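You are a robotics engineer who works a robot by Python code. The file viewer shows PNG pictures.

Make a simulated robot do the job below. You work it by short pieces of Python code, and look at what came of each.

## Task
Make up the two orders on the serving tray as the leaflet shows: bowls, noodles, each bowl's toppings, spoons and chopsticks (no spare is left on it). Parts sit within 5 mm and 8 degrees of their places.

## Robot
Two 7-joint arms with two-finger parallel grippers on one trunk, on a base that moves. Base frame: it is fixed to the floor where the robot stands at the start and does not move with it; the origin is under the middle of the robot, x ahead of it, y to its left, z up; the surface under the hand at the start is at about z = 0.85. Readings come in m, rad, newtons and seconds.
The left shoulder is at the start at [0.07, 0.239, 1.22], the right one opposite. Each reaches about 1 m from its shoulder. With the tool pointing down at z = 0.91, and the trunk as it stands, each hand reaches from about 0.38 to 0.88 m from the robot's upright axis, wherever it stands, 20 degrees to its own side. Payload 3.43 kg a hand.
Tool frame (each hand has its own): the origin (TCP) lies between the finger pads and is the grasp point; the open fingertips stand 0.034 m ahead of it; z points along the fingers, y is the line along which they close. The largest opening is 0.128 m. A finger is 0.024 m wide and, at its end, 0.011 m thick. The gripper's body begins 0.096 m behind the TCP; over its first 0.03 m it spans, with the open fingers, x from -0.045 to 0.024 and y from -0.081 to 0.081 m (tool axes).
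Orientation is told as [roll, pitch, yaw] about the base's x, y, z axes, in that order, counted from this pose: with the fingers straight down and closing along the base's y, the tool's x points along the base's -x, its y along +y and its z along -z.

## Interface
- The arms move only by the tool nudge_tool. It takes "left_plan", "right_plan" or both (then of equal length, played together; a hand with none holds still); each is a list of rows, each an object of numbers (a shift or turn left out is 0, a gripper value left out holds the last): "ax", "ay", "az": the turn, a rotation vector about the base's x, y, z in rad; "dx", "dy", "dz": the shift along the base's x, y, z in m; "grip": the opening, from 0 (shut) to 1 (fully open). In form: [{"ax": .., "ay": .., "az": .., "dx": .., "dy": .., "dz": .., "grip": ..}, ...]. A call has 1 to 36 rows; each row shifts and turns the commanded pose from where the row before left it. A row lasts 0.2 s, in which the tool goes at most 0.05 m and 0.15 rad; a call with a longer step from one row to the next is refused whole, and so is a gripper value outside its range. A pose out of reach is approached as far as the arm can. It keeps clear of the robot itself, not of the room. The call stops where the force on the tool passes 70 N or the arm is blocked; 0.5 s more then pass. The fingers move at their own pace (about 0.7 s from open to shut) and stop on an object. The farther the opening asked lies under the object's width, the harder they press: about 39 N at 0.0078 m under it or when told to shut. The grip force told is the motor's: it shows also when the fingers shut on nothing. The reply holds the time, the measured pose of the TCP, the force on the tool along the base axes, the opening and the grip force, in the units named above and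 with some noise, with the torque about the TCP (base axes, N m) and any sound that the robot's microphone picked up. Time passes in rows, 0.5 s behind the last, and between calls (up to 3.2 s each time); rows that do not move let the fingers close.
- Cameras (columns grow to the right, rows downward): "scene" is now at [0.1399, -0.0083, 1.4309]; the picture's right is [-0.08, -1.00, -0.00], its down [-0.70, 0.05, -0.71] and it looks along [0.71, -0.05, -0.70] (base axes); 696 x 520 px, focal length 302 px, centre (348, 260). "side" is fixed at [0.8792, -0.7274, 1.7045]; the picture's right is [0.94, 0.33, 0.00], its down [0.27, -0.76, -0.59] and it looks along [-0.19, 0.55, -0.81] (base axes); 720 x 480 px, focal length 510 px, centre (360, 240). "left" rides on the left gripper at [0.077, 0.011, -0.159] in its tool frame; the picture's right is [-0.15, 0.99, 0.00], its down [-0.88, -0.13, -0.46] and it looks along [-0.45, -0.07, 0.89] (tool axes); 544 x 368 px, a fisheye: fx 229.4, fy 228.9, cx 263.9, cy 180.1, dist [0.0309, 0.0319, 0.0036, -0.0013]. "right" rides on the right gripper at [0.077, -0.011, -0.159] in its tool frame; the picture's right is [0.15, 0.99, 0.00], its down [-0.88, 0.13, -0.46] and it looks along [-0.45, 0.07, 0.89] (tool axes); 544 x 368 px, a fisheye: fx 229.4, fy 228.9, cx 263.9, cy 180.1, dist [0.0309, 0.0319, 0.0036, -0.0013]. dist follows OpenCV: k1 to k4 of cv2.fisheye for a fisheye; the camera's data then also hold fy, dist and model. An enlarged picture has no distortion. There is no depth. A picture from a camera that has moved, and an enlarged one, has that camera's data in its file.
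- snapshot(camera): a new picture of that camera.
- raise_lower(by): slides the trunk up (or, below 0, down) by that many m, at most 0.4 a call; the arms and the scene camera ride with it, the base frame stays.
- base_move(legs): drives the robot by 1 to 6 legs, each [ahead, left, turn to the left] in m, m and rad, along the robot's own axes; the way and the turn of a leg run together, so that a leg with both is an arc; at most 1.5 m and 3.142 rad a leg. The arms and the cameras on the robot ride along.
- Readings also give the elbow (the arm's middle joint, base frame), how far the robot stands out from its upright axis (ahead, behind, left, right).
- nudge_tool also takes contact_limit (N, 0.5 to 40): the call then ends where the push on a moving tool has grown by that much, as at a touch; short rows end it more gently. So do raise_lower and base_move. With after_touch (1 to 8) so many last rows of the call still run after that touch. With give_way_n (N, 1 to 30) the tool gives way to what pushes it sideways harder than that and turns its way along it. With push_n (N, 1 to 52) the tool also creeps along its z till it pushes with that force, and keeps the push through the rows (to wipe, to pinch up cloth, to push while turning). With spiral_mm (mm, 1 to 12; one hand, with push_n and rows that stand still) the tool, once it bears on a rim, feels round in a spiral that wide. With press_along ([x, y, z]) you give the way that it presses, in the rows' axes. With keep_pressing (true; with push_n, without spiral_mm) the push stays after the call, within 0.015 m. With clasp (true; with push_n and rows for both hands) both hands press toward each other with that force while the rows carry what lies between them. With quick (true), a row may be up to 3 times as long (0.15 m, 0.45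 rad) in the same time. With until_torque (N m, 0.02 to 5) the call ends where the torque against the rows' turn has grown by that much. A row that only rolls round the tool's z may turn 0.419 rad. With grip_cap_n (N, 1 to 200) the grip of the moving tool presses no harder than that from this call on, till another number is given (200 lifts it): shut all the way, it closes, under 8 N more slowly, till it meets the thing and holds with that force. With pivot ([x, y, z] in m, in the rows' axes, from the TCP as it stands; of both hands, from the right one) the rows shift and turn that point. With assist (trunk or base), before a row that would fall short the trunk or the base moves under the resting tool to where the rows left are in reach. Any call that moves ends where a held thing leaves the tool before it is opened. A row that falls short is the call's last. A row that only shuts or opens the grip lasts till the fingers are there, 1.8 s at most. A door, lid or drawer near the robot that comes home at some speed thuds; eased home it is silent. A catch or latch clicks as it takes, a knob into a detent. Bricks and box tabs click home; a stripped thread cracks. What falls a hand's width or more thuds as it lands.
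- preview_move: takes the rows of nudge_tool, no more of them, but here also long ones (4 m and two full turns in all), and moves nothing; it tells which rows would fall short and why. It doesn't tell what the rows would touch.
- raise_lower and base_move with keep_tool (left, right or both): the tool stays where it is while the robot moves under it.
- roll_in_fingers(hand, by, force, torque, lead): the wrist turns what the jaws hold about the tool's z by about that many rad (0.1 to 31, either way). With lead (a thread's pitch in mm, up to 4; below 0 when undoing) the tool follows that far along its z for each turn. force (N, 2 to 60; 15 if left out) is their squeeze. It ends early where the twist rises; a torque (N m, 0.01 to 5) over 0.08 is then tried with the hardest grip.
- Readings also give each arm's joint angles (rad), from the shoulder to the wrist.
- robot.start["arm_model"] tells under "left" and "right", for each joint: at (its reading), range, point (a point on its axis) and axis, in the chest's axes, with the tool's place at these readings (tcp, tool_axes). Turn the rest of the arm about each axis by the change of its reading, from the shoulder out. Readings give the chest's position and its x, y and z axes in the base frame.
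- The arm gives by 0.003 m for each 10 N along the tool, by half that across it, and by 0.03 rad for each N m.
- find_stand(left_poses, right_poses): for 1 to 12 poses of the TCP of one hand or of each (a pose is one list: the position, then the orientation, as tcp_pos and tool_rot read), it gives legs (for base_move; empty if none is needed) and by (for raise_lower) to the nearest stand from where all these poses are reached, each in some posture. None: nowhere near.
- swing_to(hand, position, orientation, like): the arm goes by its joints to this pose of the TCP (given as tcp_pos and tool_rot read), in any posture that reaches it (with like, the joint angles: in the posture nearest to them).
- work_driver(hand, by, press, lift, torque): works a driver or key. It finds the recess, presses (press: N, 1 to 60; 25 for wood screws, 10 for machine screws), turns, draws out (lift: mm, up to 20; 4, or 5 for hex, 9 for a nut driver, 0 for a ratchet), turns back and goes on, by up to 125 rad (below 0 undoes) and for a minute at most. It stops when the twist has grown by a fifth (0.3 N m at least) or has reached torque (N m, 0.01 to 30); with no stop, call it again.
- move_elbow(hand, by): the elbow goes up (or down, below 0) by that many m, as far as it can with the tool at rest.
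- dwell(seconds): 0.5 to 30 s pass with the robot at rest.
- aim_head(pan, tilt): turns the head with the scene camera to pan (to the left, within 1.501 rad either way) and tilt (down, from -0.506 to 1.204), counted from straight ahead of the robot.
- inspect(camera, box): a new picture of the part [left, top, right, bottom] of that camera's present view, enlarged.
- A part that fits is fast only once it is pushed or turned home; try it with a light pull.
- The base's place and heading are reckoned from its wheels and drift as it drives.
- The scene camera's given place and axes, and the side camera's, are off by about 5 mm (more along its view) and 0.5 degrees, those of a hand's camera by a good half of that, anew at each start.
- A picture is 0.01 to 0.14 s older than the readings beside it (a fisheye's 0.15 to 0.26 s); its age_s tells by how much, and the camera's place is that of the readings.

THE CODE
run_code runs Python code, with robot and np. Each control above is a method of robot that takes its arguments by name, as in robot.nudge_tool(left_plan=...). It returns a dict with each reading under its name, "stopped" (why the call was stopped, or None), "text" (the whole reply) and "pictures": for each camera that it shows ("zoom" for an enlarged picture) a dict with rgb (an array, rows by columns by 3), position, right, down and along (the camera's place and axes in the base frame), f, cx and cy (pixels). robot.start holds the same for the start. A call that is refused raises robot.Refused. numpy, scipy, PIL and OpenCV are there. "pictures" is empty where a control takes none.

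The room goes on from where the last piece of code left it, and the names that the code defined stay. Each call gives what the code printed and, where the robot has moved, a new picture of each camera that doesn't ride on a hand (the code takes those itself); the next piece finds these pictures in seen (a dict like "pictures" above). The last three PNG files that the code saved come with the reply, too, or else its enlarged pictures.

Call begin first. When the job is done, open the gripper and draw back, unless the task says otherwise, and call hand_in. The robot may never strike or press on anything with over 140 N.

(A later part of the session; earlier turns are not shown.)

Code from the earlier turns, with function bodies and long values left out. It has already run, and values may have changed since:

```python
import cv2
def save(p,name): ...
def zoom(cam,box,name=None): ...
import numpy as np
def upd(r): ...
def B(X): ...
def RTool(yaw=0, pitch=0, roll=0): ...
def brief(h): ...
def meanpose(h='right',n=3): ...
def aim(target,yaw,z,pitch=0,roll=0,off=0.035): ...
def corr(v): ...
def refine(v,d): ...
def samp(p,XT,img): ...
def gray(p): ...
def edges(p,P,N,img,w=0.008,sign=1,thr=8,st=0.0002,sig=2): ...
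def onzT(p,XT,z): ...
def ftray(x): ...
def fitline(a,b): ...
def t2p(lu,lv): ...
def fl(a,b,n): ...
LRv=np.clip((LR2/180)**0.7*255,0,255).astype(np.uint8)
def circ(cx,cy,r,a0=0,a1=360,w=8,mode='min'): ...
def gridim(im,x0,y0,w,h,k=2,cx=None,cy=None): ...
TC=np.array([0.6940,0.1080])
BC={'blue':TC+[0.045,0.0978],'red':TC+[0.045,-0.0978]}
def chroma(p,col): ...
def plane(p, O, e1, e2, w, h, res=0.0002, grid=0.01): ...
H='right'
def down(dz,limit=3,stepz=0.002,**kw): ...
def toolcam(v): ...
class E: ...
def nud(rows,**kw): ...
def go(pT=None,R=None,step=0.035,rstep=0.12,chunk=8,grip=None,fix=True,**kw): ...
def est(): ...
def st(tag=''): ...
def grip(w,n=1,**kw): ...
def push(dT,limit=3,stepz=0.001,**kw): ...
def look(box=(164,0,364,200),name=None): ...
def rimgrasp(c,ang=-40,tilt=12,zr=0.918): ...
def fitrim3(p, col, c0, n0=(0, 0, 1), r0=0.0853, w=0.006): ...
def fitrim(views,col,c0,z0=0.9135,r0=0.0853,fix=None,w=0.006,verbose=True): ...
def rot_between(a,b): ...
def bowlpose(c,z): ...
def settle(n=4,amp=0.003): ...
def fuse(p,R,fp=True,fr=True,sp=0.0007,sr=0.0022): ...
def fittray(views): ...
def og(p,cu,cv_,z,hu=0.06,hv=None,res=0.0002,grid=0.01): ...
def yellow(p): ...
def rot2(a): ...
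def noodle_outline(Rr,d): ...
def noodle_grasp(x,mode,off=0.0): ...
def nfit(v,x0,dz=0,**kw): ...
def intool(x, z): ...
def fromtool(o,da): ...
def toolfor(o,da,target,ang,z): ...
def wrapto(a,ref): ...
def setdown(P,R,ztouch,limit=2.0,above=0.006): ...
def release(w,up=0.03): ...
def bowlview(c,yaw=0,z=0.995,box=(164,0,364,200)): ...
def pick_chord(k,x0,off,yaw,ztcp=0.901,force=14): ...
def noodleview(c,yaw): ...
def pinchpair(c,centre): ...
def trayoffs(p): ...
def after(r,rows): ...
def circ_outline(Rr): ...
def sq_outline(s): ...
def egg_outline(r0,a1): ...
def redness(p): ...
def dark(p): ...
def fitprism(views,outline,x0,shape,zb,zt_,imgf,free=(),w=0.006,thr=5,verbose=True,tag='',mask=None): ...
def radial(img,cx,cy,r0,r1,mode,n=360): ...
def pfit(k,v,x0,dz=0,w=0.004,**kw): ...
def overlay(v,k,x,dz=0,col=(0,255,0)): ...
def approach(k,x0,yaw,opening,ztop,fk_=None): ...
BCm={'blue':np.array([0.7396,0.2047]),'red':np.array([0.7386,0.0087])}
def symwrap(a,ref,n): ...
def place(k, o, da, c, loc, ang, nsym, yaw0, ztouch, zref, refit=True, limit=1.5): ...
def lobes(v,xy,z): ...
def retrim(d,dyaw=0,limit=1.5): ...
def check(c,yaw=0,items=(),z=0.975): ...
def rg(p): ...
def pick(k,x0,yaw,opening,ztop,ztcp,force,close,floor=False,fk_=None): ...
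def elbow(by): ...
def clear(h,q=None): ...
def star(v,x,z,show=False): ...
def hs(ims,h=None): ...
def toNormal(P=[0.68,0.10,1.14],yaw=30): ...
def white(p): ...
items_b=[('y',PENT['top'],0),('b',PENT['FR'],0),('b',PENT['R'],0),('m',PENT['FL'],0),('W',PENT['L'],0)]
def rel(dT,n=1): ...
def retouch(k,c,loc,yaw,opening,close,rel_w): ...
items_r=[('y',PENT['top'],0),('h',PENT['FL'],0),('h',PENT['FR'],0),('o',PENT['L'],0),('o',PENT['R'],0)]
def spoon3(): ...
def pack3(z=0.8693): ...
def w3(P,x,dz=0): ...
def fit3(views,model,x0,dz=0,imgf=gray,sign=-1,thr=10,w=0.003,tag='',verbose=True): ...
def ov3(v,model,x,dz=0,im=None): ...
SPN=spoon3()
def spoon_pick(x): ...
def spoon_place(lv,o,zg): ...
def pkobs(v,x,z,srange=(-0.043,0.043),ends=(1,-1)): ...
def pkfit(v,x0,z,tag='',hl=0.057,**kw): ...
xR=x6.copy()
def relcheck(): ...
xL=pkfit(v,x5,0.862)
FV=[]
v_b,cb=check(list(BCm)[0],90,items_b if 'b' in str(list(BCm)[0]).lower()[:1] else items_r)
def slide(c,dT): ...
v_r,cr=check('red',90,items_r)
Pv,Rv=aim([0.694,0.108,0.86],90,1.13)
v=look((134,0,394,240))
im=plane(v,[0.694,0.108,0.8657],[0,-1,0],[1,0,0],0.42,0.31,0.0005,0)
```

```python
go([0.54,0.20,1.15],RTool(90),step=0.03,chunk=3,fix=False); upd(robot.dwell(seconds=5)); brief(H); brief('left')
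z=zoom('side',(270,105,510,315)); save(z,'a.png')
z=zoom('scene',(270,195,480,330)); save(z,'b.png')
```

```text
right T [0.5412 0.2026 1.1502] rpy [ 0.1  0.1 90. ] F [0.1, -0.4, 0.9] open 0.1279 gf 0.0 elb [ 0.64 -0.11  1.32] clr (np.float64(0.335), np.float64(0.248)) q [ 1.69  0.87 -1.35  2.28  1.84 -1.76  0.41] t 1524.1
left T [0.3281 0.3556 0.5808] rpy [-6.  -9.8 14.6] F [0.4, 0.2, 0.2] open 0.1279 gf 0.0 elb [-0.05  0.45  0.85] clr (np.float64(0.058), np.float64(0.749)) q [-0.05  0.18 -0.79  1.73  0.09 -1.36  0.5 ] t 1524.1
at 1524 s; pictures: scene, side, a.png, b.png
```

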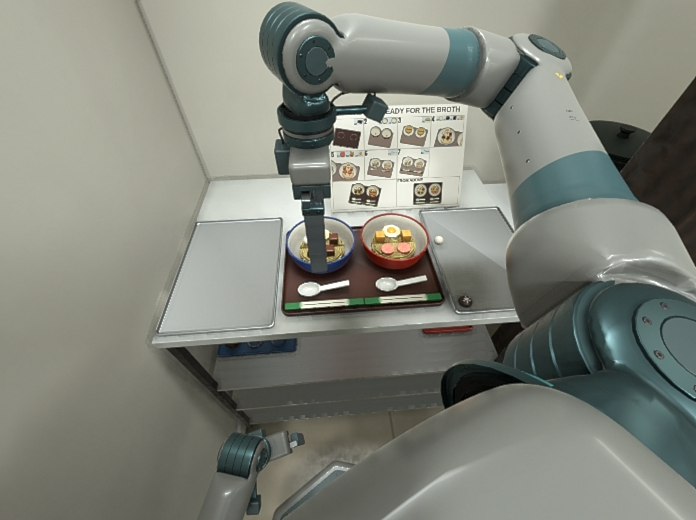

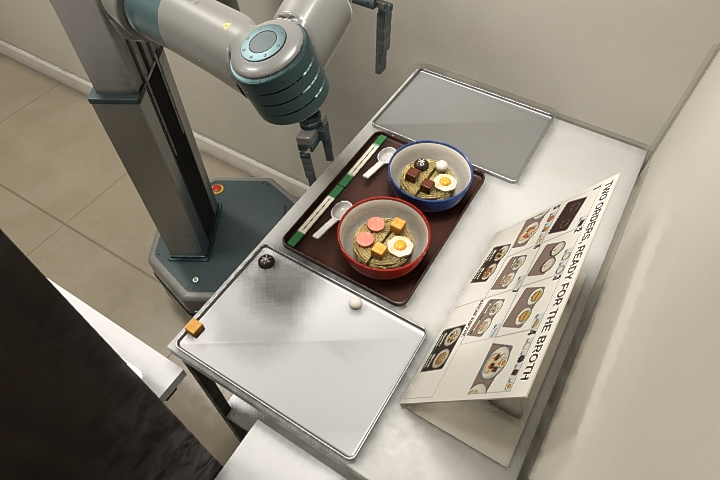

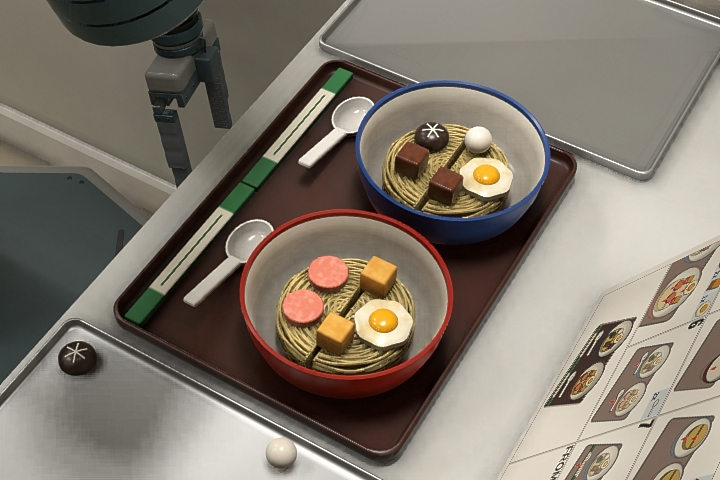

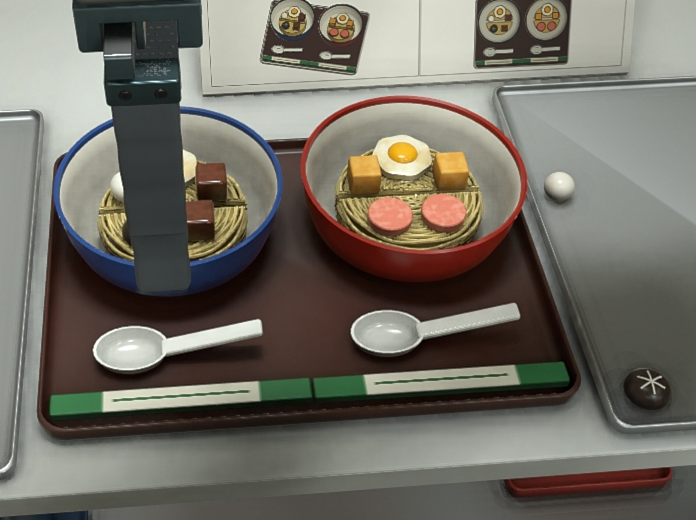

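Request:
hand_in()

```text
Handed in.
```

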